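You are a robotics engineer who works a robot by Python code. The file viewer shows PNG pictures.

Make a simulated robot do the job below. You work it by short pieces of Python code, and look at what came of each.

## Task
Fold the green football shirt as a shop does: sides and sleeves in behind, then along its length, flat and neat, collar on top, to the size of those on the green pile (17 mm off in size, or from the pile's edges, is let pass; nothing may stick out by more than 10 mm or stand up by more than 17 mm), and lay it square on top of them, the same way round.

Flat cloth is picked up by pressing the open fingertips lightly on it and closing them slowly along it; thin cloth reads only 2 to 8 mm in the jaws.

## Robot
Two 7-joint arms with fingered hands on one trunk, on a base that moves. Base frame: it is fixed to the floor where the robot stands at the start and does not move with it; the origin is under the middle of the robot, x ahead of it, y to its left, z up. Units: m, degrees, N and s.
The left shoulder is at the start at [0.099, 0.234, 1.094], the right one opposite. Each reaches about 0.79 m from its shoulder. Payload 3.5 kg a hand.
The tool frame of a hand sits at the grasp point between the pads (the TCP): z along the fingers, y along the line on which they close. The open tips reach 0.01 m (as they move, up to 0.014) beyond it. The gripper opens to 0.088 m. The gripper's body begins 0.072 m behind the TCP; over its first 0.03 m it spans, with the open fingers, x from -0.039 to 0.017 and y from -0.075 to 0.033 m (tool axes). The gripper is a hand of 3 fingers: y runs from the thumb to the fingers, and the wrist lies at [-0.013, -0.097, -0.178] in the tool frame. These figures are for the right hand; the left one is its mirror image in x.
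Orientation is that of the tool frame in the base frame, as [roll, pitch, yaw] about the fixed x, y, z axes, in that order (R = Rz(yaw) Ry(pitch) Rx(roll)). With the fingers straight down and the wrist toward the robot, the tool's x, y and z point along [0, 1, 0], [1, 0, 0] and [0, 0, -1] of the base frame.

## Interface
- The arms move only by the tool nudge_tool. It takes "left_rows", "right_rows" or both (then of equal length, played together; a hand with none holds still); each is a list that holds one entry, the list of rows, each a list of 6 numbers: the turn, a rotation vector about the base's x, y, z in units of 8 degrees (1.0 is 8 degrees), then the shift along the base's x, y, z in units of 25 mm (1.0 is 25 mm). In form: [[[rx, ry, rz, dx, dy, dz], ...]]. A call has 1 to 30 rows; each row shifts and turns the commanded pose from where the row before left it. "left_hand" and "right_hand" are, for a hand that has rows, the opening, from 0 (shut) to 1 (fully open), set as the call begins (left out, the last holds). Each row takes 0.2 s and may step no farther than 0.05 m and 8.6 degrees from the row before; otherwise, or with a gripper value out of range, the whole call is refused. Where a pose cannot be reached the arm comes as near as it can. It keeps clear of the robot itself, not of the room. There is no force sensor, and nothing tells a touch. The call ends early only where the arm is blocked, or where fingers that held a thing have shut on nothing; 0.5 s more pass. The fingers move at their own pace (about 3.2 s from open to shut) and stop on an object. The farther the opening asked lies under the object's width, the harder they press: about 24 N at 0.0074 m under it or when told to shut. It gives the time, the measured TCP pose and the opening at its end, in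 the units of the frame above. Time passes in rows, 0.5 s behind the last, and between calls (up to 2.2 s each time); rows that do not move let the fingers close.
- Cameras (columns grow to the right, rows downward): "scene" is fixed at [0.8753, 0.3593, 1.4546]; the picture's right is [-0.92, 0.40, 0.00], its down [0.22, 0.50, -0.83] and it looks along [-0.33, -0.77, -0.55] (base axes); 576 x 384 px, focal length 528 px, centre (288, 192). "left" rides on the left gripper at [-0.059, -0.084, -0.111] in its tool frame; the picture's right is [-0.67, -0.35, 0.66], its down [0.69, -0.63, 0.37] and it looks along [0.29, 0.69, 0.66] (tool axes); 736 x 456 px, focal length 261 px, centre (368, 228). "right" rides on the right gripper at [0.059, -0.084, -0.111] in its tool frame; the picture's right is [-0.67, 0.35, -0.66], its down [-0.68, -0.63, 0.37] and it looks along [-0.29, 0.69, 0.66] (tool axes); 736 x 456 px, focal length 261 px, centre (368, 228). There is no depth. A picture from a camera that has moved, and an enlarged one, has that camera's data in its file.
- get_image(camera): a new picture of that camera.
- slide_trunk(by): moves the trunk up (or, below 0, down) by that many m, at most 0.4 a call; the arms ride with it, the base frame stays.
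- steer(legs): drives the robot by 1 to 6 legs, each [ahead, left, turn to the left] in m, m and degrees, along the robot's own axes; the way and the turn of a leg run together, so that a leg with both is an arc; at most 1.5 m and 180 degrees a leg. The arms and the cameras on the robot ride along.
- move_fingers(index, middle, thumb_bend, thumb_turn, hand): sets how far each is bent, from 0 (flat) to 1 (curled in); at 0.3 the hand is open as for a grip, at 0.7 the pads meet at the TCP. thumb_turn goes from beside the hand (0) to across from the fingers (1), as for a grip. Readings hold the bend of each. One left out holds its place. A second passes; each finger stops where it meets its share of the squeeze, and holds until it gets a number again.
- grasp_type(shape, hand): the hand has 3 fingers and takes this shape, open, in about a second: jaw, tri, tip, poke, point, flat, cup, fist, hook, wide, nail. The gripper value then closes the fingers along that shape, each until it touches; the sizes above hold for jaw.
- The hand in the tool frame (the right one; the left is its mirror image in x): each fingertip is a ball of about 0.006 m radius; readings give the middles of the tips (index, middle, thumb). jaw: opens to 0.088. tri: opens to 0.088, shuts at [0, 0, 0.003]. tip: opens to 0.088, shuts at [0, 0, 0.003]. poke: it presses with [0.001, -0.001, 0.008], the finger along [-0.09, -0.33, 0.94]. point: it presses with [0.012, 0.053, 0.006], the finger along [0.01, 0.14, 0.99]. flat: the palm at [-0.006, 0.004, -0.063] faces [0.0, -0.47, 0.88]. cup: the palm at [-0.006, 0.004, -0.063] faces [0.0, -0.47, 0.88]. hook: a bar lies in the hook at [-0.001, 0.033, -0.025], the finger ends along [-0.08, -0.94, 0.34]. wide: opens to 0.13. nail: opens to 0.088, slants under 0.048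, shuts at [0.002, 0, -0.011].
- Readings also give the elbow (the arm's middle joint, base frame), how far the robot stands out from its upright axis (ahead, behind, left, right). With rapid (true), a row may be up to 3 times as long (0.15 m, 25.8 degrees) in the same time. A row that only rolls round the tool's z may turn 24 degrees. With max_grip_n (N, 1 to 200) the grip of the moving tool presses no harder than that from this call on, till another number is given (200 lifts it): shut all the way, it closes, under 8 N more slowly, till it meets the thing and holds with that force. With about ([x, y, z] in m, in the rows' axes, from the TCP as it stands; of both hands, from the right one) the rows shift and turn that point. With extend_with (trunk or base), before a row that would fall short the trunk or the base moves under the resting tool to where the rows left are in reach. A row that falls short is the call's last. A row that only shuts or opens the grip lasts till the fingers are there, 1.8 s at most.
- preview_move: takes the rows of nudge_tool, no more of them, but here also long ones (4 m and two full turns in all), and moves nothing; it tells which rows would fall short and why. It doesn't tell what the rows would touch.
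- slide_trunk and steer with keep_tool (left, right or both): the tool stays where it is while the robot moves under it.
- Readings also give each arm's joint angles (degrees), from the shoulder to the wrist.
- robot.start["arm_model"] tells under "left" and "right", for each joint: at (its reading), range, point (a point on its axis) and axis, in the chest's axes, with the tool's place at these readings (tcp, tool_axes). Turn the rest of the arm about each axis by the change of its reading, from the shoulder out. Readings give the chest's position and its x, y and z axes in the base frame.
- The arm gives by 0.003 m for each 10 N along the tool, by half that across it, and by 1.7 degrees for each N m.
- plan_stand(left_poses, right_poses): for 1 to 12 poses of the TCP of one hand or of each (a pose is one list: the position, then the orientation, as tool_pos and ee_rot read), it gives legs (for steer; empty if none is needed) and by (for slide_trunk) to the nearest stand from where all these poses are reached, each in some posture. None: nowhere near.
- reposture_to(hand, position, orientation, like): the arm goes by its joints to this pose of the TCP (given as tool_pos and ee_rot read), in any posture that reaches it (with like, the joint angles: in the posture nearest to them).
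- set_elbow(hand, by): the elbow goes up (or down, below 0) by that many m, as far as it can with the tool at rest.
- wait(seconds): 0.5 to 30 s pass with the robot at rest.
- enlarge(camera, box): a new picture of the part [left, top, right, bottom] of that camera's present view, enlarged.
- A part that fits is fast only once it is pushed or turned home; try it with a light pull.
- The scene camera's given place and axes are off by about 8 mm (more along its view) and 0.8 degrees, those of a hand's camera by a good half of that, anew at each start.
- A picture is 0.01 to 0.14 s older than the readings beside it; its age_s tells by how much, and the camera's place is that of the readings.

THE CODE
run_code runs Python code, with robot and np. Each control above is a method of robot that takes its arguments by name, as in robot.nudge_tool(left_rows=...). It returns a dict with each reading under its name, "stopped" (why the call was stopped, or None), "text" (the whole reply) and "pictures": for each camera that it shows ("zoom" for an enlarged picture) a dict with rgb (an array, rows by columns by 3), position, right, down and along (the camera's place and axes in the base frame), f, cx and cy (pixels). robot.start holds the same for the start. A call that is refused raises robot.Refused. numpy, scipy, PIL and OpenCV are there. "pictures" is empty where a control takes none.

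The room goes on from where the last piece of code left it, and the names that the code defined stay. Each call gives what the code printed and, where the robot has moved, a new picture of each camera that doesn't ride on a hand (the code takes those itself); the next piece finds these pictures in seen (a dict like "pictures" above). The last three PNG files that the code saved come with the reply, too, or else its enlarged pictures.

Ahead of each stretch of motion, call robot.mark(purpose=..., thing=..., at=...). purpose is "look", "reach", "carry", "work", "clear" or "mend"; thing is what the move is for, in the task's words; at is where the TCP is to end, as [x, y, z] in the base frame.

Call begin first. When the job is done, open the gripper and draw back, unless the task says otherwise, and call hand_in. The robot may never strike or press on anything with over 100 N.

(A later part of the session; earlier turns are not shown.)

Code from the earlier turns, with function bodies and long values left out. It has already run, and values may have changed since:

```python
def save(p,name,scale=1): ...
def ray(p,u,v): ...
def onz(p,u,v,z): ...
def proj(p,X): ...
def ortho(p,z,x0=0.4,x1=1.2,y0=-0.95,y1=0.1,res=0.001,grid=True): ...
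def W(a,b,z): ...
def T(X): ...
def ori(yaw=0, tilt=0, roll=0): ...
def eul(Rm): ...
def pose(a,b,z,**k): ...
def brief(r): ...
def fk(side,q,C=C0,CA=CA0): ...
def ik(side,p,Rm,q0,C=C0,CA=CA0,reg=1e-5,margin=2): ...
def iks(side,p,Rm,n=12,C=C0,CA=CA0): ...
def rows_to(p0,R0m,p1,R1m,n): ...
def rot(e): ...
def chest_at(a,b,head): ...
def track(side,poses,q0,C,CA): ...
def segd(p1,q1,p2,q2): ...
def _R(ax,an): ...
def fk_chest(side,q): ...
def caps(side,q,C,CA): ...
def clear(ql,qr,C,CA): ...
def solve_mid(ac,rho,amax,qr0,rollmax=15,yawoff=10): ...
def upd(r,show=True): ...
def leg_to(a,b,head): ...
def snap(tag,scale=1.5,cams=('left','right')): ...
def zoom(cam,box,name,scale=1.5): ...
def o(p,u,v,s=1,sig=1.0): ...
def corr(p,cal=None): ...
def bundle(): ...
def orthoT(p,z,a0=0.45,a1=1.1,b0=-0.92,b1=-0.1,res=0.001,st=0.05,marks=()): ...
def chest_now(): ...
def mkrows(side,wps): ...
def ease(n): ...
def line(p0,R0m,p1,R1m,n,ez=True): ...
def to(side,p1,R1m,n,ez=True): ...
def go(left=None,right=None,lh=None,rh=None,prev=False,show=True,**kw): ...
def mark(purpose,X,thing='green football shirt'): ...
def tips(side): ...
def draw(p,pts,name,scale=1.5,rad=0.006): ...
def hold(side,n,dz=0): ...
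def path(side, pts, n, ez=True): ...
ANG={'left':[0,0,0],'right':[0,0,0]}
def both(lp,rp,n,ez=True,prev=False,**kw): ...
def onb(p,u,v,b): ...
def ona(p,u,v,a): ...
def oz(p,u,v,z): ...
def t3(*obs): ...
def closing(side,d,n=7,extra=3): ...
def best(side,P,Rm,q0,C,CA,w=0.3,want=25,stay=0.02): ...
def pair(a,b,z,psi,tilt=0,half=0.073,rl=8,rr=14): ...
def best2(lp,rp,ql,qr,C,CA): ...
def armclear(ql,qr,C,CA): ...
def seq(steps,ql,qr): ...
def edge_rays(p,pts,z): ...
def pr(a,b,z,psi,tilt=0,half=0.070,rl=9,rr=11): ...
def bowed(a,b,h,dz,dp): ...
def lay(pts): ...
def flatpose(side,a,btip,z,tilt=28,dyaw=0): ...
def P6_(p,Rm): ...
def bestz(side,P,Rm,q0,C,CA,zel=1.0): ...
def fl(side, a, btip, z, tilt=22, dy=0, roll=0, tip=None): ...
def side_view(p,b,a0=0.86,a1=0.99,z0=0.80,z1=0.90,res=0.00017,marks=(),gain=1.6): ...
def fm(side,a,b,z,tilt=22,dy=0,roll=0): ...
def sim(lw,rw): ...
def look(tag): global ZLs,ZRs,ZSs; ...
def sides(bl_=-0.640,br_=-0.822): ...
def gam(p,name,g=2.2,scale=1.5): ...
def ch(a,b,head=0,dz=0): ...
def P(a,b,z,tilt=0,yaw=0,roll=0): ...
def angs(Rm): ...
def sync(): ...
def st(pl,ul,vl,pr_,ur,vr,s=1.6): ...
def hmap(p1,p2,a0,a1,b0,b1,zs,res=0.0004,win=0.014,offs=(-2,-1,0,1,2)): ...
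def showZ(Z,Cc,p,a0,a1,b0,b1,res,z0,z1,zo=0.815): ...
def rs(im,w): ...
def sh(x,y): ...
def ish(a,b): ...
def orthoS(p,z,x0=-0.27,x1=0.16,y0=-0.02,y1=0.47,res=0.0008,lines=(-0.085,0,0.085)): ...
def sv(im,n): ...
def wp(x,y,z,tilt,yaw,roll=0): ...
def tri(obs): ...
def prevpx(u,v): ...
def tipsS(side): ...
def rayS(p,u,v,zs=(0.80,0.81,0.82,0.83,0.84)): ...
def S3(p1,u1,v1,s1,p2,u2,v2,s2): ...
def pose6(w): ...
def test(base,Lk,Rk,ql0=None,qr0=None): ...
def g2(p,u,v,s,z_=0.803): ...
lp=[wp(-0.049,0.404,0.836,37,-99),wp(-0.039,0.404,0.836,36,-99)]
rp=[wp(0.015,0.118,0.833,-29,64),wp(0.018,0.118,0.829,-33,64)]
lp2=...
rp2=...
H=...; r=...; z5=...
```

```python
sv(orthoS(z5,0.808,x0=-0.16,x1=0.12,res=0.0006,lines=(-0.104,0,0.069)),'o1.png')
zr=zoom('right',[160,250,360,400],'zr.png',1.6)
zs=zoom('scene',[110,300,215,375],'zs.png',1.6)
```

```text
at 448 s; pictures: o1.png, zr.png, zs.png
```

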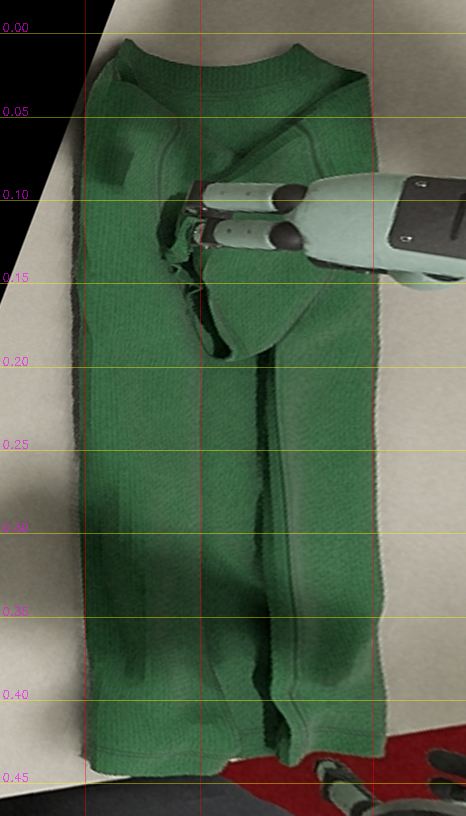

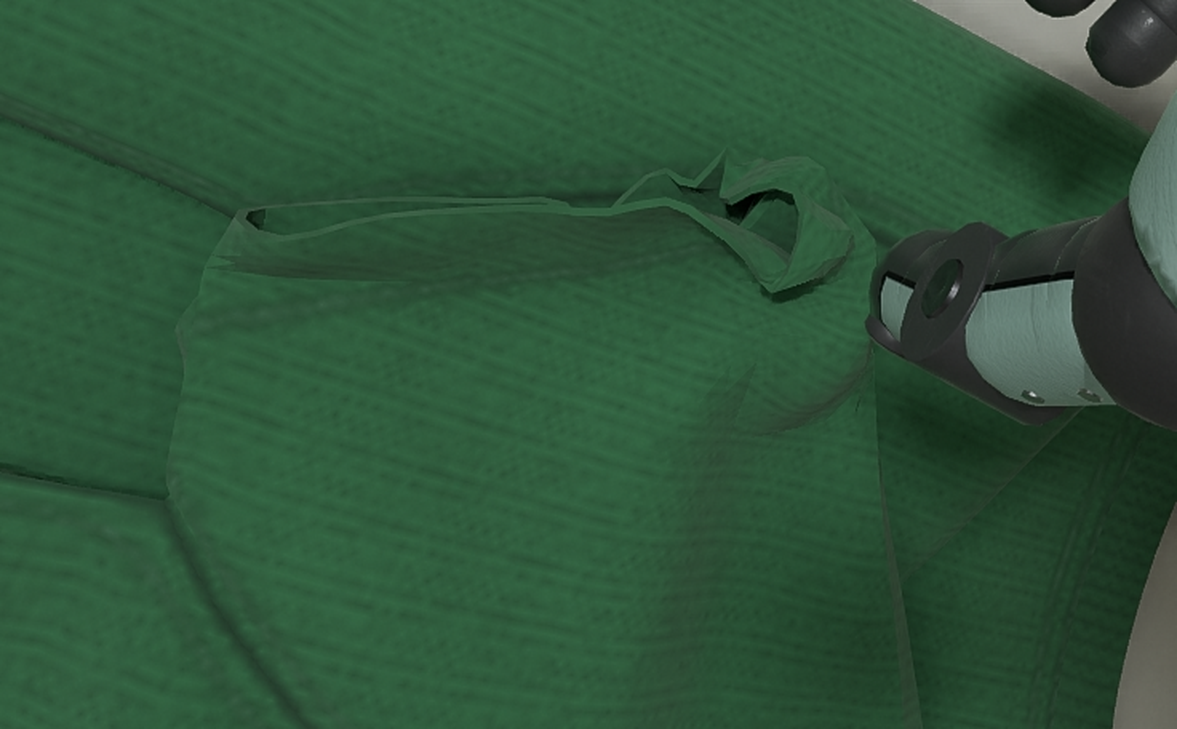

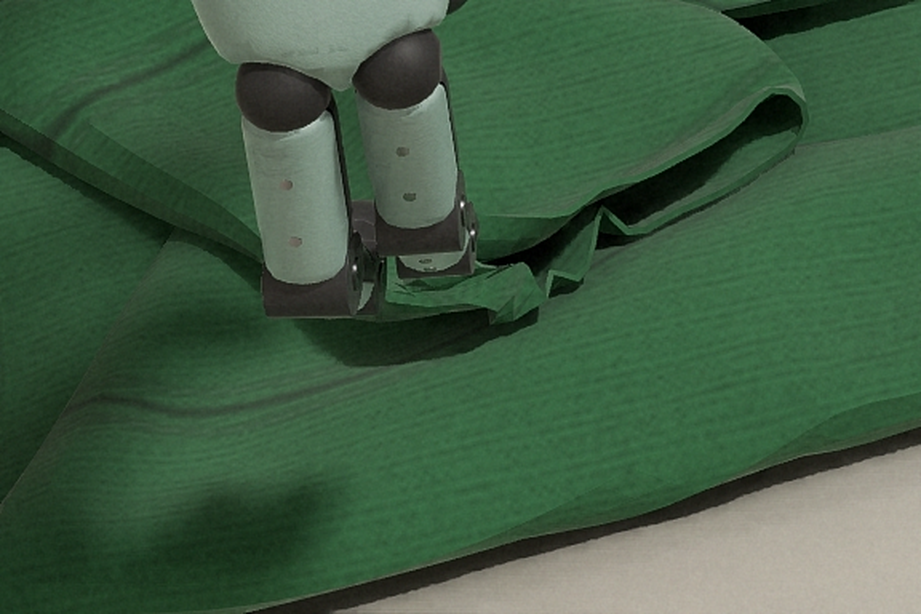

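```python
for nm,a1,a2 in [('lowc',(245,212),(790,95)),('k1',(668,172),(603,210)),('k2',(724,150),(530,263)),('k2b',(724,150),(548,297)),('k2c',(724,150),(503,322)),('k3',(722,195),(530,263)),('k4',(697,188),(550,272)),('k5',(697,188),(590,262)),('top1',(665,202),(570,217)),('tipc',(772,292),(478,225))]:
    print(nm,S3(zr,*a1,1.6,zs,*a2,1.6))
Sx=robot.get_image(camera='scene')['pictures']['scene']; Sx['cam']='scene'
for u,v in [(772,292),(805,160),(850,240),(875,250),(724,150),(665,202),(400,215)]:
    print('r',(u,v),rayS(zr,u/1.6,v/1.6,(0.815,0.825,0.835)))
for u,v in [(530,263),(503,322),(400,318),(400,280),(570,217),(700,150)]:
    print('s',(u,v),rayS(zs,u/1.6,v/1.6,(0.815,0.825,0.835)))
print(tipsS('right'))
```

```text
lowc ([-0.0001, 0.1927, 0.8258], [[5.5, 2.6], [3.8, -0.6]])
k1 ([0.0242, 0.1492, 0.8349], [[-6.1, -4.8], [-6.1, -0.5]])
k2 ([0.0291, 0.1379, 0.8297], [[6.5, 5.1], [6.9, 0.7]])
k2b ([0.03, 0.1381, 0.8217], [[-0.2, -0.2], [-0.2, -0.0]])
k2c ([0.0293, 0.1329, 0.8156], [[11.0, 8.6], [12.5, 1.1]])
k3 ([0.0235, 0.1362, 0.8248], [[-0.4, -0.3], [-0.5, -0.1]])
k4 ([0.0232, 0.1394, 0.8208], [[-0.7, -0.6], [-0.8, -0.1]])
k5 ([0.0242, 0.1435, 0.8236], [[-11.7, -9.6], [-12.6, -1.4]])
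top1 ([0.0196, 0.145, 0.8298], [[-0.5, -0.4], [-0.5, -0.0]])
tipc ([0.0136, 0.1264, 0.8295], [[-7.8, -7.1], [-8.6, -1.9]])
r (772, 292) [(0.815, 0.012, 0.119), (0.825, 0.012, 0.122), (0.835, 0.013, 0.126)]
r (805, 160) [(0.815, 0.034, 0.123), (0.825, 0.033, 0.126), (0.835, 0.032, 0.129)]
r (850, 240) [(0.815, 0.024, 0.11), (0.825, 0.024, 0.114), (0.835, 0.024, 0.117)]
r (875, 250) [(0.815, 0.024, 0.105), (0.825, 0.024, 0.109), (0.835, 0.024, 0.113)]
r (724, 150) [(0.815, 0.03, 0.136), (0.825, 0.03, 0.139), (0.835, 0.03, 0.141)]
r (665, 202) [(0.815, 0.019, 0.142), (0.825, 0.02, 0.144), (0.835, 0.02, 0.146)]
r (400, 215) [(0.815, 0.005, 0.176), (0.825, 0.006, 0.177), (0.835, 0.006, 0.177)]
s (530, 263) [(0.815, 0.014, 0.137), (0.825, 0.024, 0.136), (0.835, 0.033, 0.136)]
s (503, 322) [(0.815, 0.027, 0.13), (0.825, 0.036, 0.129), (0.835, 0.045, 0.129)]
s (400, 318) [(0.815, 0.019, 0.112), (0.825, 0.028, 0.112), (0.835, 0.038, 0.111)]
s (400, 280) [(0.815, 0.01, 0.113), (0.825, 0.019, 0.113), (0.835, 0.029, 0.113)]
s (570, 217) [(0.815, 0.006, 0.146), (0.825, 0.015, 0.146), (0.835, 0.025, 0.145)]
s (700, 150) [(0.815, -0.003, 0.173), (0.825, 0.007, 0.172), (0.835, 0.017, 0.171)]
[[0.0644, 0.1194, 0.8839], [0.0605, 0.1069, 0.8831], [0.0219, 0.1289, 0.9009]]
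at 448 s; pictures: none, as the robot has not moved
```

```python
def camsep(l,r_):
    pl=W(*l[:3])+ori(l[4],l[3],l[5])@np.array([-0.059,-0.084,-0.111]); pr=W(*r_[:3])+ori(r_[4],r_[3],r_[5])@np.array([0.059,-0.084,-0.111])
    wl=W(*l[:3])+ori(l[4],l[3],l[5])@np.array([0.013,-0.097,-0.178]); wr=W(*r_[:3])+ori(r_[4],r_[3],r_[5])@np.array([-0.013,-0.097,-0.178])
    return round(float(np.linalg.norm(pl-pr)),3),np.round(T(pl),3),np.round(T(wl),3),round(float(np.linalg.norm(wl-wr)),3)
XC=-0.019
def pair(y,z_,tilt,hx=0.06,yaw=15,roll=0,dy=0):
    return wp(XC+hx,y+dy,z_,tilt,-9-yaw,-roll),wp(XC-hx,y-dy,z_,tilt,-9+yaw,roll)
for yaw,roll,tilt in [(15,0,30),(20,0,30),(10,10,30),(10,-10,30),(20,0,-25),(10,10,-25),(10,15,-25),(0,20,-25)]:
    print(yaw,roll,tilt,camsep(*pair(0.44,0.81,tilt,yaw=yaw,roll=roll)))
import types
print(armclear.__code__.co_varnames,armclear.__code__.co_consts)
```

```text
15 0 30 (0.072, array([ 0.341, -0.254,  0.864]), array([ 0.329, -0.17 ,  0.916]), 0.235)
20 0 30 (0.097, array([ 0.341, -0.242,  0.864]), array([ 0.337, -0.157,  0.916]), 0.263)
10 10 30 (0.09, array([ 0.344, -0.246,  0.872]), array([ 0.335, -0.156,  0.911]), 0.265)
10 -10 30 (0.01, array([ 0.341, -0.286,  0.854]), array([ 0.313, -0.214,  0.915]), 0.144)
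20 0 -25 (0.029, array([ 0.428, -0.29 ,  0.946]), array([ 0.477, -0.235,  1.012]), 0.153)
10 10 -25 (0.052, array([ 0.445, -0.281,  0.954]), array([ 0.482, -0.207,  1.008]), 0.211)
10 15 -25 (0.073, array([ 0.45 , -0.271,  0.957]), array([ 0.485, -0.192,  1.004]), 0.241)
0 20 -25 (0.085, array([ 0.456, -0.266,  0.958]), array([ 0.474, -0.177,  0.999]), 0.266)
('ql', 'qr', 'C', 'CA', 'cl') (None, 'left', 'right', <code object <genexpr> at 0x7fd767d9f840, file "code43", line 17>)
at 448 s; pictures: none, as the robot has not moved
```

```python
ks=[pair(0.43,0.86,25,yaw=10,roll=10),pair(0.45,0.808,30,yaw=10,roll=10),pair(0.47,0.93,20,yaw=10,roll=12),pair(0.47,1.02,8,yaw=10,roll=14),pair(0.33,0.96,-10,yaw=9,roll=16),pair(0.21,0.84,-25,yaw=8,roll=18),pair(0.19,0.82,-25,hx=0.066,yaw=8,roll=16)]
Lk=[k[0] for k in ks]; Rk=[k[1] for k in ks]
print(np.round(Lk,3)[:,:3].tolist(),np.round(Rk,3)[:,:3].tolist())
for base in [(0.02,-0.31,0),(0.05,-0.31,0),(0.03,-0.26,-9)]:
    print(base); test(base,Lk,Rk,[60,50,-60,130,100,-60,20],[60,50,-60,130,100,-60,20])
```

```text
[[0.492, -0.254, 0.86], [0.472, -0.251, 0.808], [0.452, -0.248, 0.93], [0.452, -0.248, 1.02], [0.59, -0.27, 0.96], [0.709, -0.289, 0.84], [0.73, -0.286, 0.82]] [[0.473, -0.373, 0.86], [0.453, -0.37, 0.808], [0.433, -0.367, 0.93], [0.433, -0.367, 1.02], [0.572, -0.388, 0.96], [0.69, -0.407, 0.84], [0.709, -0.416, 0.82]]
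(0.02, -0.31, 0)
0        L 0.000 [34, 35, -35, 134, 34, -83, 71] R 0.000 [27, 19, -36, 138, 18, -104, 80] clear 0.070 elb [0.24 0.07 0.85] [ 0.2  -0.62  0.8 ]
1        L 0.000 [17, 27, -33, 132, 16, -64, 55] R 0.000 [13, 18, -40, 134, -5, -81, 72] clear 0.070 elb [0.15 0.05 0.8 ] [ 0.12 -0.62  0.78]
2        L 0.000 [31, -3, -11, 144, 55, -129, 57] R 0.009 [21, -23, -24, 144, 13, -122, 46] clear 0.064 elb [ 0.21 -0.11  0.8 ] [ 0.15 -0.41  0.81]
3        L 0.000 [65, 32, -17, 136, 108, -143, 115] R 0.040 [45, -23, -13, 143, 47, -164, 82] clear 0.065 elb [0.37 0.03 0.95] [ 0.24 -0.4   0.85]
4        L 0.000 [70, 20, -16, 92, 93, -131, 83] R 0.000 [71, -23, 29, 104, 49, -163, 72] clear 0.070 elb [ 0.39 -0.04  0.95] [ 0.32 -0.39  0.93]
5        L 0.017 [95, 6, -2, 11, 57, -87, 32] R 0.000 [78, 3, 23, 46, 40, -114, 53] clear 0.072 elb [ 0.41 -0.15  1.06] [ 0.39 -0.49  0.97]
6        L 0.033 [93, 6, -7, 11, 57, -81, 29] R 0.000 [84, 7, 22, 29, 35, -100, 45] clear 0.086 elb [ 0.41 -0.15  1.05] [ 0.4  -0.5   1.01]
(0.05, -0.31, 0)
0        L 0.000 [32, 36, -37, 139, 32, -86, 75] R 0.000 [30, 26, -44, 143, 20, -112, 93] clear 0.070 elb [0.26 0.08 0.84] [ 0.25 -0.65  0.82]
1        L 0.000 [14, 29, -36, 136, 12, -66, 58] R 0.000 [16, 26, -50, 138, -6, -90, 86] clear 0.070 elb [0.16 0.06 0.81] [ 0.17 -0.66  0.8 ]
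2        L 0.021 [28, -23, -7, 144, 48, -137, 43] R 0.028 [19, -23, -32, 144, 7, -126, 52] clear 0.047 elb [ 0.21 -0.2   0.82] [ 0.17 -0.41  0.81]
3        L 0.054 [44, -23, -4, 144, 67, -164, 73] R 0.053 [42, -23, -20, 144, 42, -164, 84] clear 0.036 elb [ 0.27 -0.21  0.85] [ 0.26 -0.4   0.85]
4        L 0.010 [71, -23, 26, 100, 60, -164, 66] R 0.018 [63, -23, 21, 112, 53, -164, 76] clear 0.053 elb [ 0.35 -0.23  0.93] [ 0.33 -0.39  0.9 ]
5        L 0.000 [88, 2, 15, 25, 45, -102, 38] R 0.000 [70, 0, 20, 62, 47, -126, 61] clear 0.070 elb [ 0.43 -0.15  1.02] [ 0.4  -0.49  0.93]
6        L 0.012 [93, 3, 18, 11, 35, -87, 29] R 0.000 [73, 3, 19, 51, 43, -115, 54] clear 0.083 elb [ 0.44 -0.15  1.05] [ 0.41 -0.5   0.95]
(0.03, -0.26, -9)
0        L 0.000 [26, 27, -31, 139, 27, -93, 72] R 0.000 [30, 23, -36, 136, 24, -97, 76] clear 0.070 elb [0.26 0.06 0.81] [ 0.18 -0.61  0.81]
1        L 0.000 [8, 18, -30, 136, 8, -68, 52] R 0.000 [13, 18, -37, 133, 2, -73, 61] clear 0.070 elb [0.16 0.04 0.78] [ 0.09 -0.58  0.78]
2        L 0.020 [27, -23, -10, 144, 34, -131, 42] R 0.005 [22, -23, -20, 144, 25, -124, 42] clear 0.060 elb [ 0.2  -0.18  0.82] [ 0.15 -0.38  0.81]
3        L 0.048 [46, -23, -4, 144, 58, -164, 74] R 0.041 [46, -23, -10, 142, 57, -164, 80] clear 0.050 elb [ 0.27 -0.2   0.85] [ 0.24 -0.38  0.85]
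4        L 0.002 [74, -23, 34, 101, 52, -164, 65] R 0.000 [72, -23, 27, 99, 52, -160, 68] clear 0.040 elb [ 0.34 -0.23  0.94] [ 0.32 -0.38  0.94]
5        L 0.000 [84, 4, 23, 33, 39, -106, 42] R 0.000 [88, 3, 18, 25, 40, -100, 43] clear 0.070 elb [ 0.44 -0.14  1.01] [ 0.38 -0.49  1.02]
6        L 0.008 [92, 8, 25, 11, 29, -88, 32] R 0.012 [93, 5, 22, 11, 30, -86, 35] clear 0.085 elb [ 0.45 -0.13  1.05] [ 0.39 -0.49  1.05]
at 448 s; pictures: none, as the robot has not moved
```

```python
robot.mark(purpose='reach',thing='green football shirt',at=[float(v) for v in W(0.48,-0.31,0.81)])
leg=leg_to(0.02,-0.31,0)
r=robot.steer(legs=[leg]); upd(r); sync()
print(r['stopped'],T([*r['robot x, y, heading'][:2],0]),r['robot x, y, heading'][2])
l0=T(r['left_tool_pos']); r0=T(r['right_tool_pos'])
L3,R3=pair(0.436,0.875,22,yaw=10,roll=10)
lp=[(0.385,-0.275,0.90,16,-72,-3),(0.44,-0.255,0.89,18,-45,-7),L3]
rp=[(0.585,-0.355,0.90,-5,42,3),(0.525,-0.385,0.89,10,20,7),R3]
print(l0,r0,L3,R3)
r=both(lp,rp,16,prev=True)
```

```text
t 450.4 stopped None base [0.0493, -0.3098, 6.3]
  left tcp(abz) [ 0.3368 -0.3208  0.8945] [164.1, -0.1, 0.0] w 0.0333 q [88.7, 61.0, -80.7, 136.2, 91.7, -31.6, 5.4]
     tips [[-0.0055, 0.0233, 0.0043], [0.0088, 0.023, 0.0028], [-0.0008, -0.023, 0.0025]] bend [0.55, 0.55, 0.54, 1.0]
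  right tcp(abz) [ 0.6195 -0.3034  0.8945] [-160.1, 0.0, 160.1] w 0.0326 q [88.5, 17.5, -42.8, 56.9, 100.1, -108.2, 19.6]
     tips [[0.0039, 0.0229, 0.0034], [-0.0092, 0.0231, 0.0042], [0.0005, -0.0237, 0.0024]] bend [0.54, 0.54, 0.55, 1.0]
{'left': array([ 15.9, -96.5,   0.1]), 'right': array([-19.9,  63.6,   0. ])} {'left': array([ 0.3368, -0.3208,  0.8945]), 'right': array([ 0.6195, -0.3034,  0.8945])}
None [ 0.0139 -0.3134  0.    ] 6.3
[ 0.3368 -0.3208  0.8945] [ 0.6195 -0.3034  0.8945] (np.float64(0.4857816965671694), np.float64(-0.2532993512780587), 0.875, 22, -19, -10) (np.float64(0.46700956076234174), np.float64(-0.3718219521494752), 0.875, 22, 1, 10)
every row is in reach
left fingertips at the last pose, as now bent (base frame): [[0.532, -0.207, 0.881], [0.535, -0.194, 0.88], [0.491, -0.194, 0.865]]
right fingertips at the last pose, as now bent (base frame): [[0.526, -0.309, 0.882], [0.529, -0.323, 0.879], [0.484, -0.32, 0.865]]
at 450 s; pictures: scene
```

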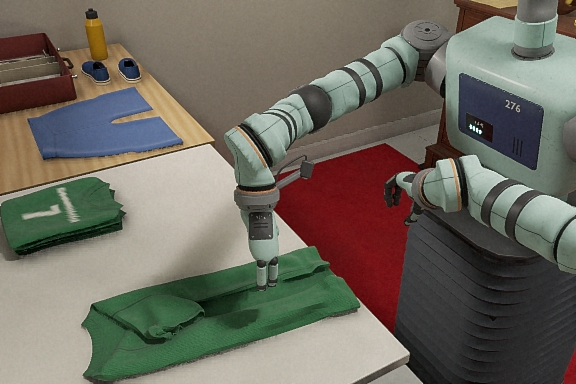

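```python
r=both(lp,rp,16,lh=0.6,rh=0.6)
H=snap('h')
z5=zoom('scene',[60,200,400,384],'z5.png',1.8)
```

```text
t 454.1 stopped None base [0.0494, -0.3098, 6.3]
  left tcp(abz) [ 0.4848 -0.2535  0.8748] [157.6, 9.4, 74.0] w 0.0522 q [60.9, 57.2, -60.5, 137.0, 37.0, -80.2, 103.4]
     tips [[-0.0051, 0.0322, 0.0038], [0.0099, 0.0322, 0.0023], [0.0005, -0.0337, 0.0024]] bend [0.46, 0.46, 0.47, 1.0]
  right tcp(abz) [ 0.4665 -0.3721  0.8756] [157.8, -9.1, 101.2] w 0.0522 q [42.9, 31.7, -45.4, 139.2, 36.6, -119.0, 106.1]
     tips [[0.0054, 0.0318, 0.0034], [-0.0094, 0.0322, 0.004], [-0.0003, -0.0331, 0.0035]] bend [0.46, 0.46, 0.46, 1.0]
   left measured - commanded (mm) [-1.  -0.2 -0.2] deg [-0.2 -0.1  0.3]
   right measured - commanded (mm) [-0.5 -0.3  0.6] deg [-0.2  0.1 -0.1]
at 454 s; pictures: scene, left_h.png, right_h.png, z5.png
```

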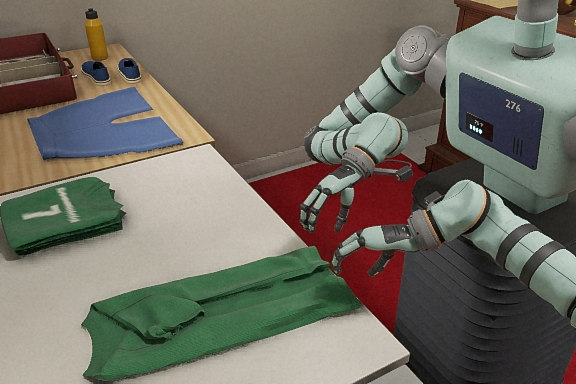

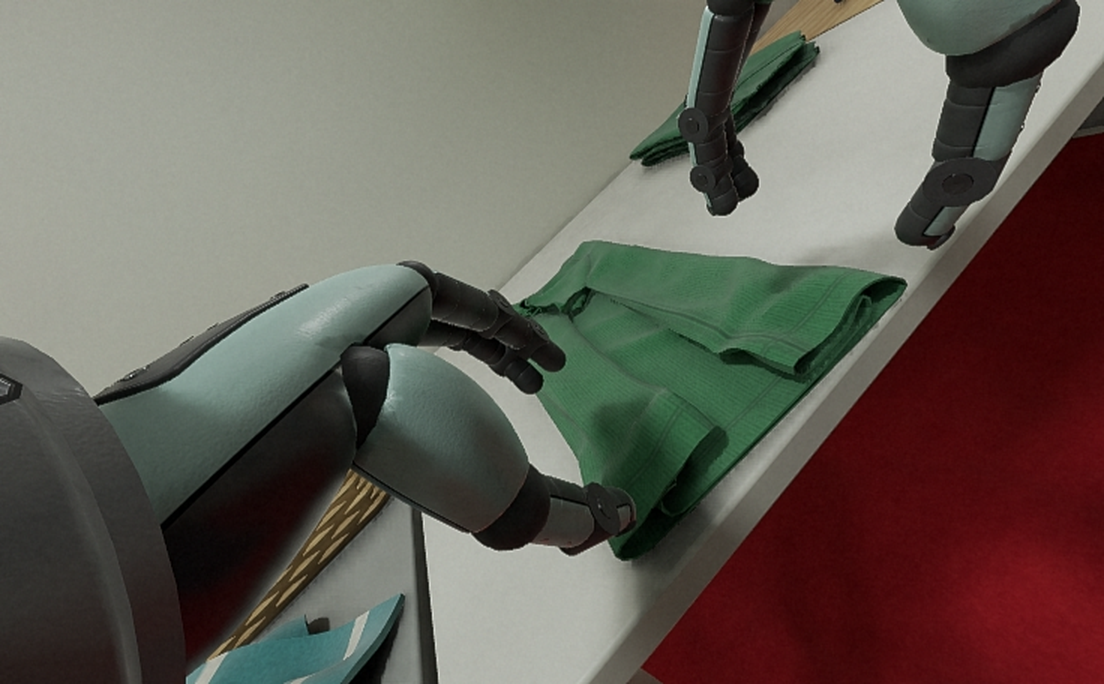

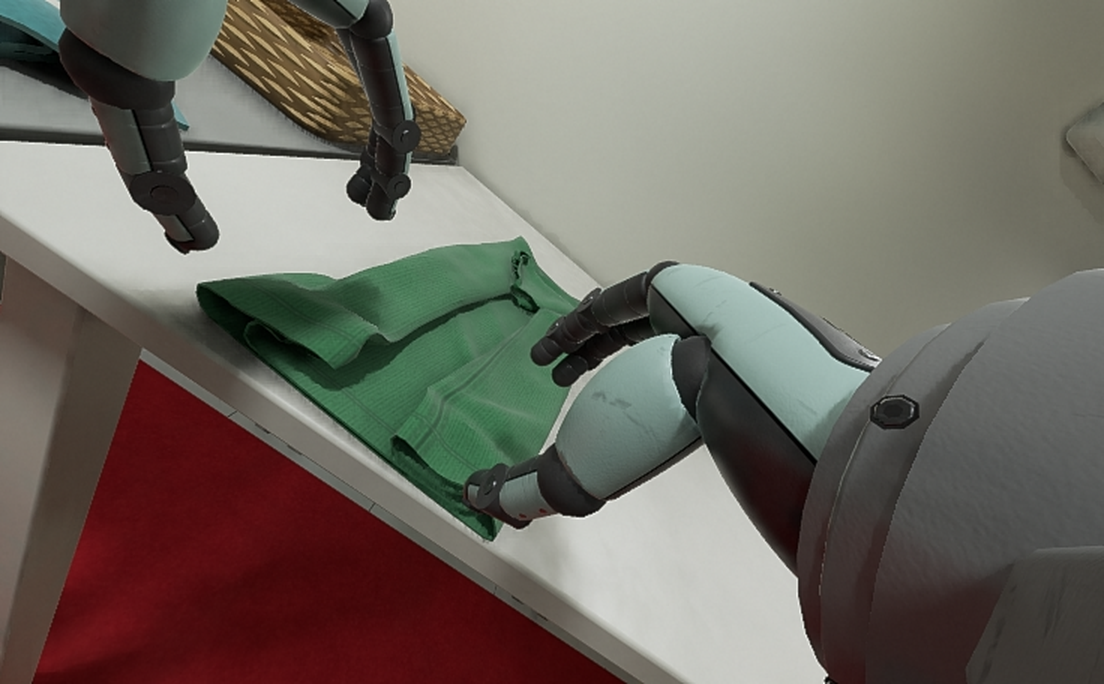

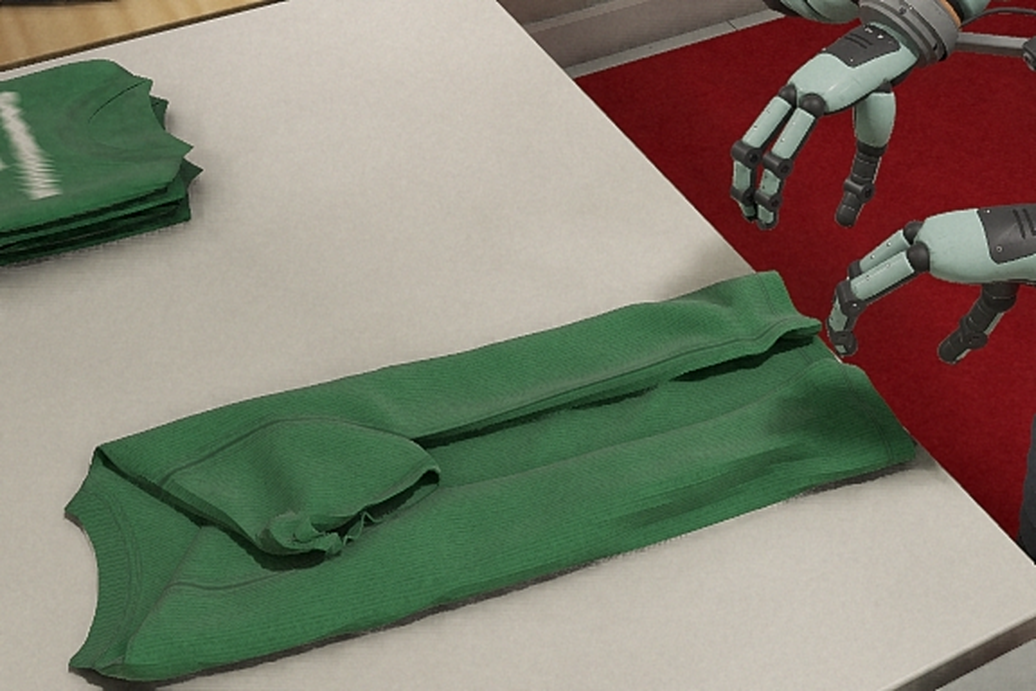

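```python
HL,HR=H['left'],H['right']
def T3(p1,u1,v1,s1,p2,u2,v2,s2):
    X,res=t3((p1,u1/s1,v1/s1),(p2,u2/s2,v2/s2)); return np.round(X,4).tolist(),np.round(ish(X[0],X[1]),4).tolist(),np.round(res,1).tolist()
print('Lfold',T3(HL,622,559,1.5,HR,197,287,1.5))
print('Rfold',T3(HL,906,281,1.5,HR,492,541,1.5))
print('Lflapc',T3(HL,716,428,1.5,HR,333,364,1.5))
print('Rflapc',T3(HL,797,366,1.5,HR,393,438,1.5))
print('Linner',T3(HL,668,512,1.5,HR,246,326,1.5))
for u,v in [(600,672),(700,535),(800,410),(950,250),(1050,115)]: print('edgeL',oz(HL,u/1.5,v/1.5,0.799))
for u,v in [(20,228),(150,325),(300,428),(450,530),(600,635)]: print('edgeR',oz(HR,u/1.5,v/1.5,0.799))
for u,v in [(650,545),(700,497),(760,440),(830,370),(880,315)]: print('hemL',oz(HL,u/1.5,v/1.5,0.801))
sv(orthoT(HL,0.799,a0=0.42,a1=0.6,b0=-0.45,b1=-0.17,res=0.0003,st=0.01),'o1.png')
sv(orthoT(HR,0.799,a0=0.42,a1=0.6,b0=-0.45,b1=-0.17,res=0.0003,st=0.01),'o2.png')
```

```text
Lfold ([0.4832, -0.23, 0.8115], [0.0636, 0.4422], [[0.0, 0.0], [0.0, -0.0]])
Rfold ([0.4698, -0.4031, 0.8031], [-0.1095, 0.4283], [[1.8, 1.1], [1.1, -1.5]])
Lflapc ([0.4811, -0.295, 0.8221], [-0.0009, 0.4341], [[-0.5, -0.5], [-0.6, 0.4]])
Rflapc ([0.4724, -0.3361, 0.8178], [-0.0429, 0.4363], [[1.4, 1.1], [1.2, -1.2]])
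Linner ([0.4799, -0.2565, 0.8127], [0.037, 0.4413], [[0.0, 0.0], [0.0, -0.0]])
edgeL [ 0.469 -0.196  0.799]
edgeL [ 0.4729 -0.2588  0.799 ]
edgeL [ 0.474  -0.3274  0.799 ]
edgeL [ 0.4674 -0.4291  0.799 ]
edgeL [ 0.4714 -0.5282  0.799 ]
edgeR [ 0.4682 -0.1737  0.799 ]
edgeR [ 0.4649 -0.2321  0.799 ]
edgeR [ 0.4642 -0.3025  0.799 ]
edgeR [ 0.4638 -0.3826  0.799 ]
edgeR [ 0.462  -0.4752  0.799 ]
hemL [ 0.486  -0.2414  0.801 ]
hemL [ 0.4824 -0.2708  0.801 ]
hemL [ 0.4779 -0.3062  0.801 ]
hemL [ 0.4736 -0.3497  0.801 ]
hemL [ 0.472  -0.3843  0.801 ]
at 454 s; pictures: o1.png, o2.png
```

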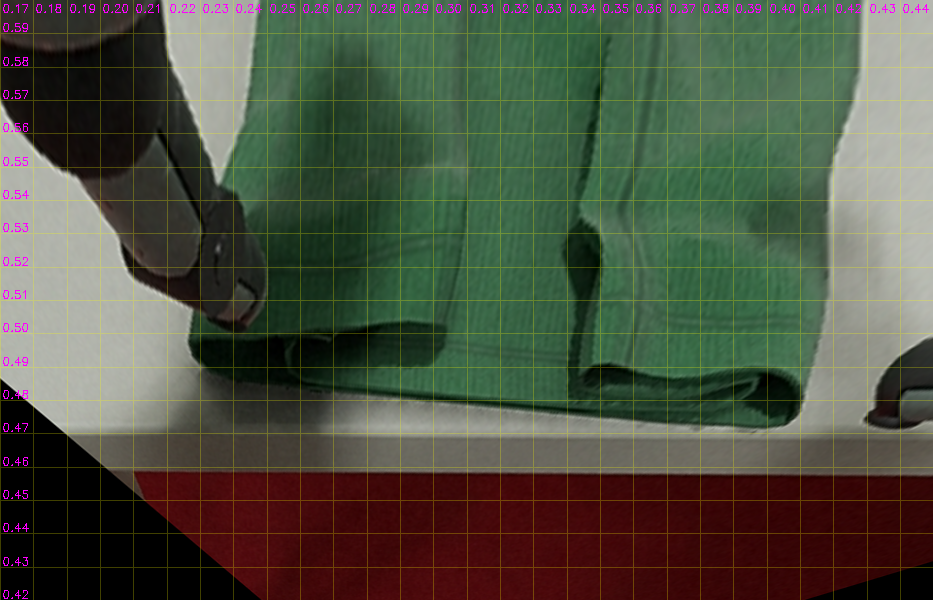

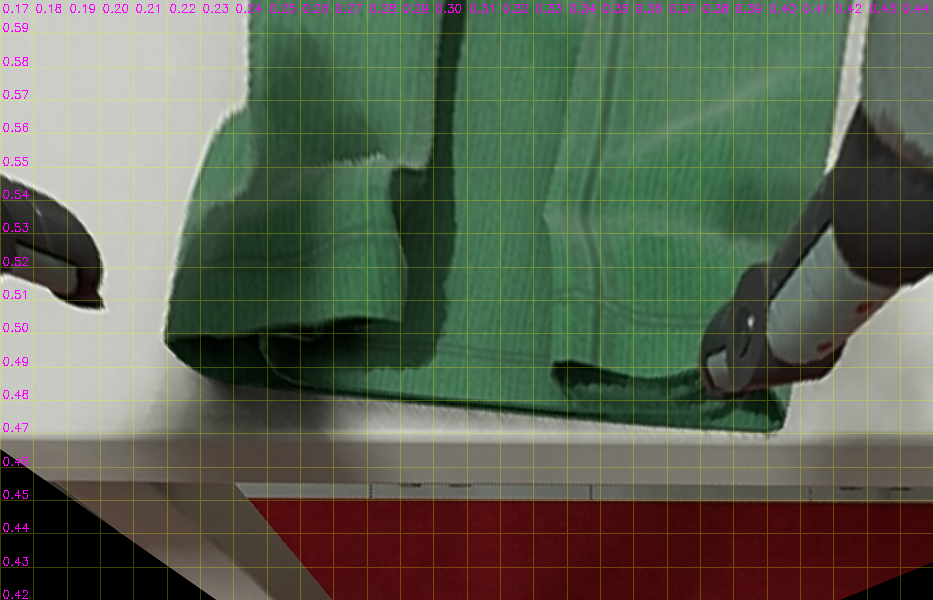

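```python
print(hold('left',1))
ax=np.array([-np.cos(np.radians(9)),np.sin(np.radians(9)),0])
def tcp_from_fingers(side,F,w,tilt,yaw,roll):
    Rm=ori(yaw,tilt,roll); v=np.array([0.002 if side=='left' else -0.002,0.0062+0.0437*w,0.003])
    X=T(W(*F)-Rm@v); return (float(X[0]),float(X[1]),float(X[2]),tilt,yaw,roll)
def thumb_of(side,p6,w):
    Rm=ori(p6[4],p6[3],p6[5]); return T(W(*p6[:3])+Rm@np.array([0,-(0.007+0.0437*w),0.003]))
FL=np.array([0.513,-0.262,0.811]); FR=np.array([0.504,-0.372,0.811])
aL=(35,-19,-10); aR=(35,1,10)
gl=tcp_from_fingers('left',FL,0.68,*aL); gr=tcp_from_fingers('right',FR,0.68,*aR)
print(gl,gr,thumb_of('left',gl,0.68),thumb_of('right',gr,0.68),camsep(gl,gr))
cum=[0.004,0.010,0.017,0.024,0.030,0.035,0.039,0.041,0.043,0.043,0.043,0.043,0.043,0.043,0.043]
dzs=[0,0,0,0,0,0,0,0,0.001,0.002,0.003,0.003,0.003,0.003,0.003]
cl=[];cr=[]
for k,(c,dz) in enumerate(zip(cum,dzs)):
    w=max(0,0.68-0.0625*(k+1))
    cl.append(tcp_from_fingers('left',FL+c*ax+[0,0,dz],w,*aL)); cr.append(tcp_from_fingers('right',FR+c*ax+[0,0,dz],w,*aR))
    print(k,round(w,2),np.round(cl[-1][:3],4),thumb_of('left',cl[-1],w),thumb_of('right',cr[-1],w))
def up(p6,dz,da=0,dt=0): return (p6[0]+da,p6[1],p6[2]+dz,p6[3]+dt,p6[4],p6[5])
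r=both([up(gl,0.045,-0.002,-4),up(gl,0.018),gl]+cl[::4],[up(gr,0.045,-0.002,-4),up(gr,0.018),gr]+cr[::4],20,prev=True)
```

```text
[(array([ 0.5113, -0.1967,  0.875 ]), array([[ 0.2767,  0.9052,  0.3226],
       [ 0.9474, -0.2007, -0.2494],
       [-0.161 ,  0.3746, -0.9131]]))]
(0.48291996149714805, -0.25317475651595633, 0.7931040390837966, 35, -19, -10) (0.4726650331553872, -0.37109806223455705, 0.7931040390837966, 35, 1, 10) [ 0.4559 -0.2444  0.7696] [ 0.4443 -0.3711  0.7696] (0.09, array([ 0.34 , -0.245,  0.843]), array([ 0.328, -0.154,  0.879]), 0.266)
0 0.62 [ 0.4811 -0.2533  0.7947] [ 0.4562 -0.2453  0.7728] [ 0.4448 -0.3704  0.7728]
1 0.56 [ 0.4773 -0.2531  0.7962] [ 0.4545 -0.2458  0.7759] [ 0.4433 -0.3694  0.7759]
2 0.49 [ 0.4725 -0.2527  0.7978] [ 0.4518 -0.2461  0.779 ] [ 0.4409 -0.3682  0.779 ]
3 0.43 [ 0.4677 -0.2523  0.7994] [ 0.4491 -0.2465  0.7822] [ 0.4385 -0.367   0.7822]
4 0.37 [ 0.4639 -0.2521  0.8009] [ 0.4474 -0.247   0.7853] [ 0.437  -0.366   0.7853]
5 0.31 [ 0.461  -0.2521  0.8025] [ 0.4467 -0.2477  0.7884] [ 0.4366 -0.3651  0.7884]
6 0.24 [ 0.4592 -0.2522  0.8041] [ 0.447  -0.2485  0.7916] [ 0.4371 -0.3644  0.7916]
7 0.18 [ 0.4593 -0.2526  0.8056] [ 0.4493 -0.2497  0.7947] [ 0.4396 -0.364   0.7947]
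8 0.12 [ 0.4595 -0.253   0.8082] [ 0.4515 -0.2508  0.7988] [ 0.4421 -0.3636  0.7988]
9 0.06 [ 0.4616 -0.2537  0.8108] [ 0.4558 -0.2523  0.803 ] [ 0.4465 -0.3636  0.803 ]
10 0 [ 0.4635 -0.2544  0.8131] [ 0.4595 -0.2536  0.8067] [ 0.4505 -0.3635  0.8067]
11 0 [ 0.4635 -0.2544  0.8131] [ 0.4595 -0.2536  0.8067] [ 0.4505 -0.3635  0.8067]
12 0 [ 0.4635 -0.2544  0.8131] [ 0.4595 -0.2536  0.8067] [ 0.4505 -0.3635  0.8067]
13 0 [ 0.4635 -0.2544  0.8131] [ 0.4595 -0.2536  0.8067] [ 0.4505 -0.3635  0.8067]
14 0 [ 0.4635 -0.2544  0.8131] [ 0.4595 -0.2536  0.8067] [ 0.4505 -0.3635  0.8067]
every row is in reach
left fingertips at the last pose, as now bent (base frame): [[0.515, -0.212, 0.829], [0.519, -0.198, 0.828], [0.464, -0.195, 0.792]]
right fingertips at the last pose, as now bent (base frame): [[0.518, -0.302, 0.831], [0.522, -0.315, 0.828], [0.467, -0.314, 0.792]]
at 454 s; pictures: scene
```

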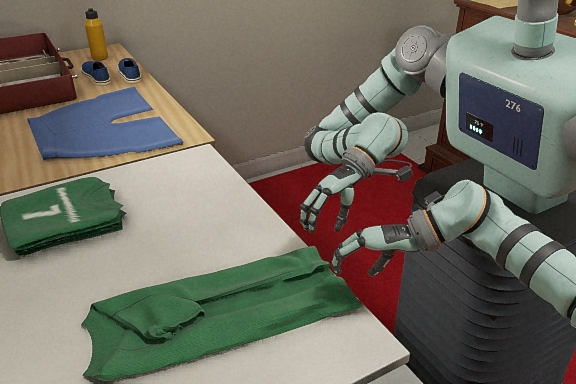

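```python
robot.mark(purpose='reach',thing='green football shirt',at=[float(v) for v in W(*gl[:3])])
r=both([up(gl,0.045,-0.002,-4),up(gl,0.018),gl],[up(gr,0.045,-0.002,-4),up(gr,0.018),gr],10,lh=0.68,rh=0.68)
print([np.round(T(t),4) for t in tips('left')],[np.round(T(t),4) for t in tips('right')])
H=snap('h')
```

```text
t 456.6 stopped None base [0.0494, -0.3098, 6.3]
  left tcp(abz) [ 0.482  -0.2533  0.7936] [144.9, 8.0, 71.9] w 0.0602 q [44.3, 52.4, -67.2, 128.5, -5.8, -65.2, 107.2]
     tips [[-0.0042, 0.0365, 0.0038], [0.0092, 0.0362, 0.0029], [-0.0002, -0.0365, 0.0024]] bend [0.43, 0.43, 0.43, 0.99]
  right tcp(abz) [ 0.4717 -0.3713  0.7938] [144.8, -8.2, 102.9] w 0.0595 q [39.4, 39.2, -65.8, 128.8, -2.4, -94.9, 114.6]
     tips [[0.0051, 0.0363, 0.0046], [-0.0089, 0.0371, 0.0043], [0.0007, -0.0359, 0.0028]] bend [0.43, 0.42, 0.44, 0.99]
   left measured - commanded (mm) [-0.9 -0.1  0.5] deg [0.3 0.2 0.1]
   right measured - commanded (mm) [-1.  -0.2  0.7] deg [-0.   0.2 -0.3]
[array([ 0.5105, -0.2682,  0.8119]), array([ 0.5153, -0.2557,  0.8106]), array([ 0.4547, -0.2445,  0.7709])] [array([ 0.5035, -0.3651,  0.8115]), array([ 0.5056, -0.3789,  0.8102]), array([ 0.4437, -0.3704,  0.7712])]
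at 457 s; pictures: scene, left_h.png, right_h.png
```

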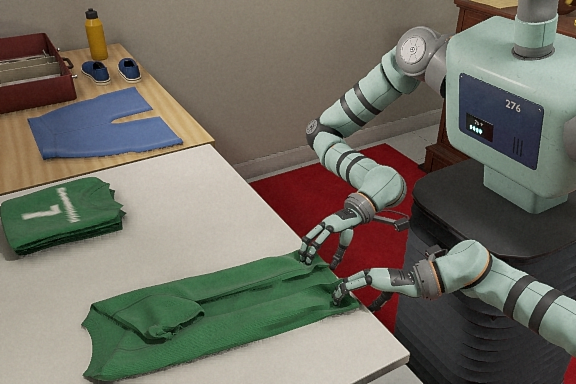

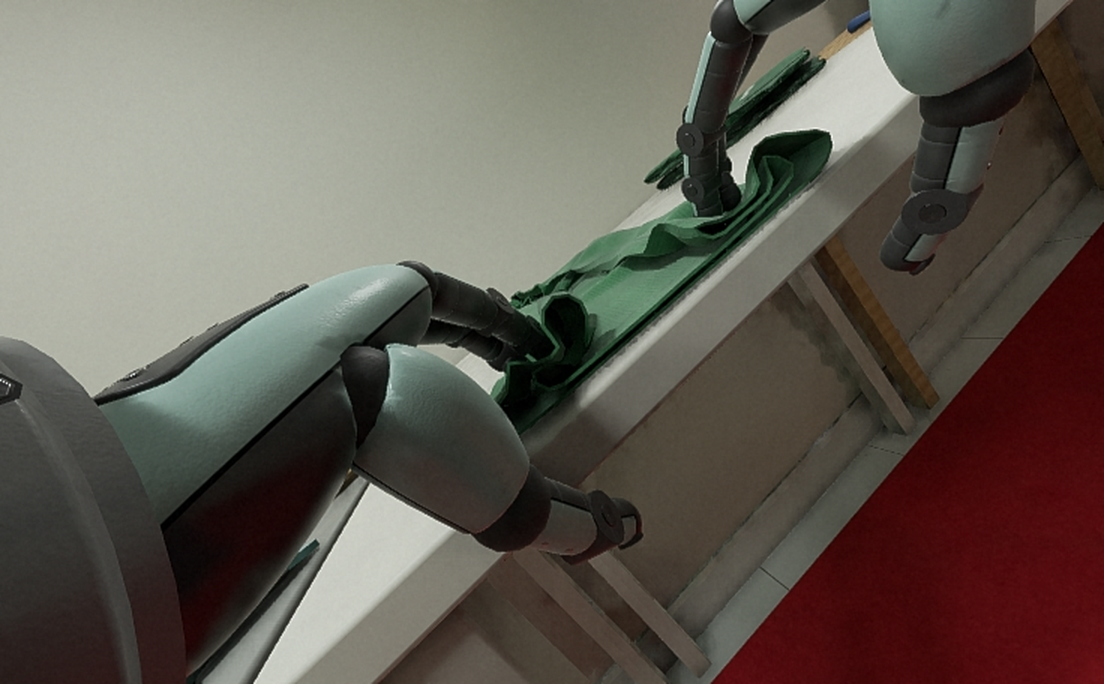

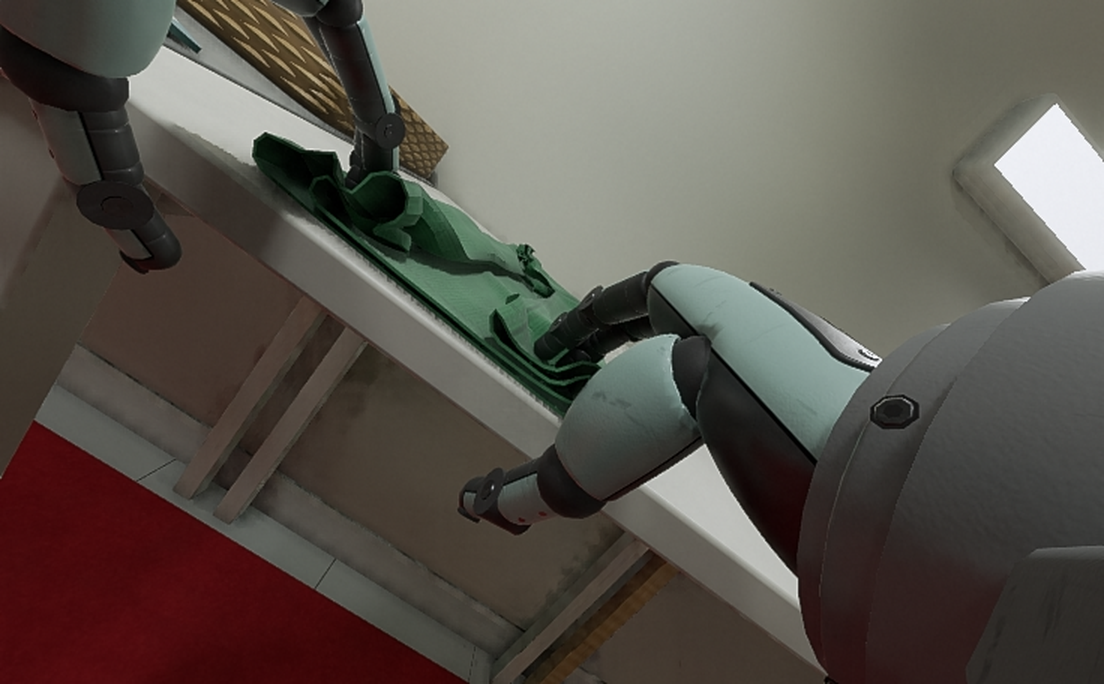

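```python
def rows_of(lst): return [(W(*p[:3]),ori(p[4],p[3],p[5])) for p in lst]
def setang(l=None,r_=None):
    if l is not None: ANG['left']=[l[3],l[4],l[5]]
    if r_ is not None: ANG['right']=[r_[3],r_[4],r_[5]]
robot.mark(purpose='reach',thing='green football shirt',at=[float(v) for v in W(*cl[-1][:3])])
r=go(left=rows_of(cl[:5]),right=rows_of(cr[:5]),lh=0.37,rh=0.37,show=False); setang(cl[4],cr[4])
print([np.round(T(t),4) for t in tips('left')],[np.round(T(t),4) for t in tips('right')])
H=snap('h')
z5=zoom('scene',[60,200,400,384],'z5.png',1.8)
```

```text
[array([ 0.4801, -0.265 ,  0.8118]), array([ 0.4864, -0.2523,  0.8103]), array([ 0.4453, -0.248 ,  0.7863])] [array([ 0.4731, -0.3612,  0.8134]), array([ 0.4765, -0.3741,  0.8105]), array([ 0.4348, -0.3664,  0.7872])]
at 459 s; pictures: scene, left_h.png, right_h.png, z5.png
```

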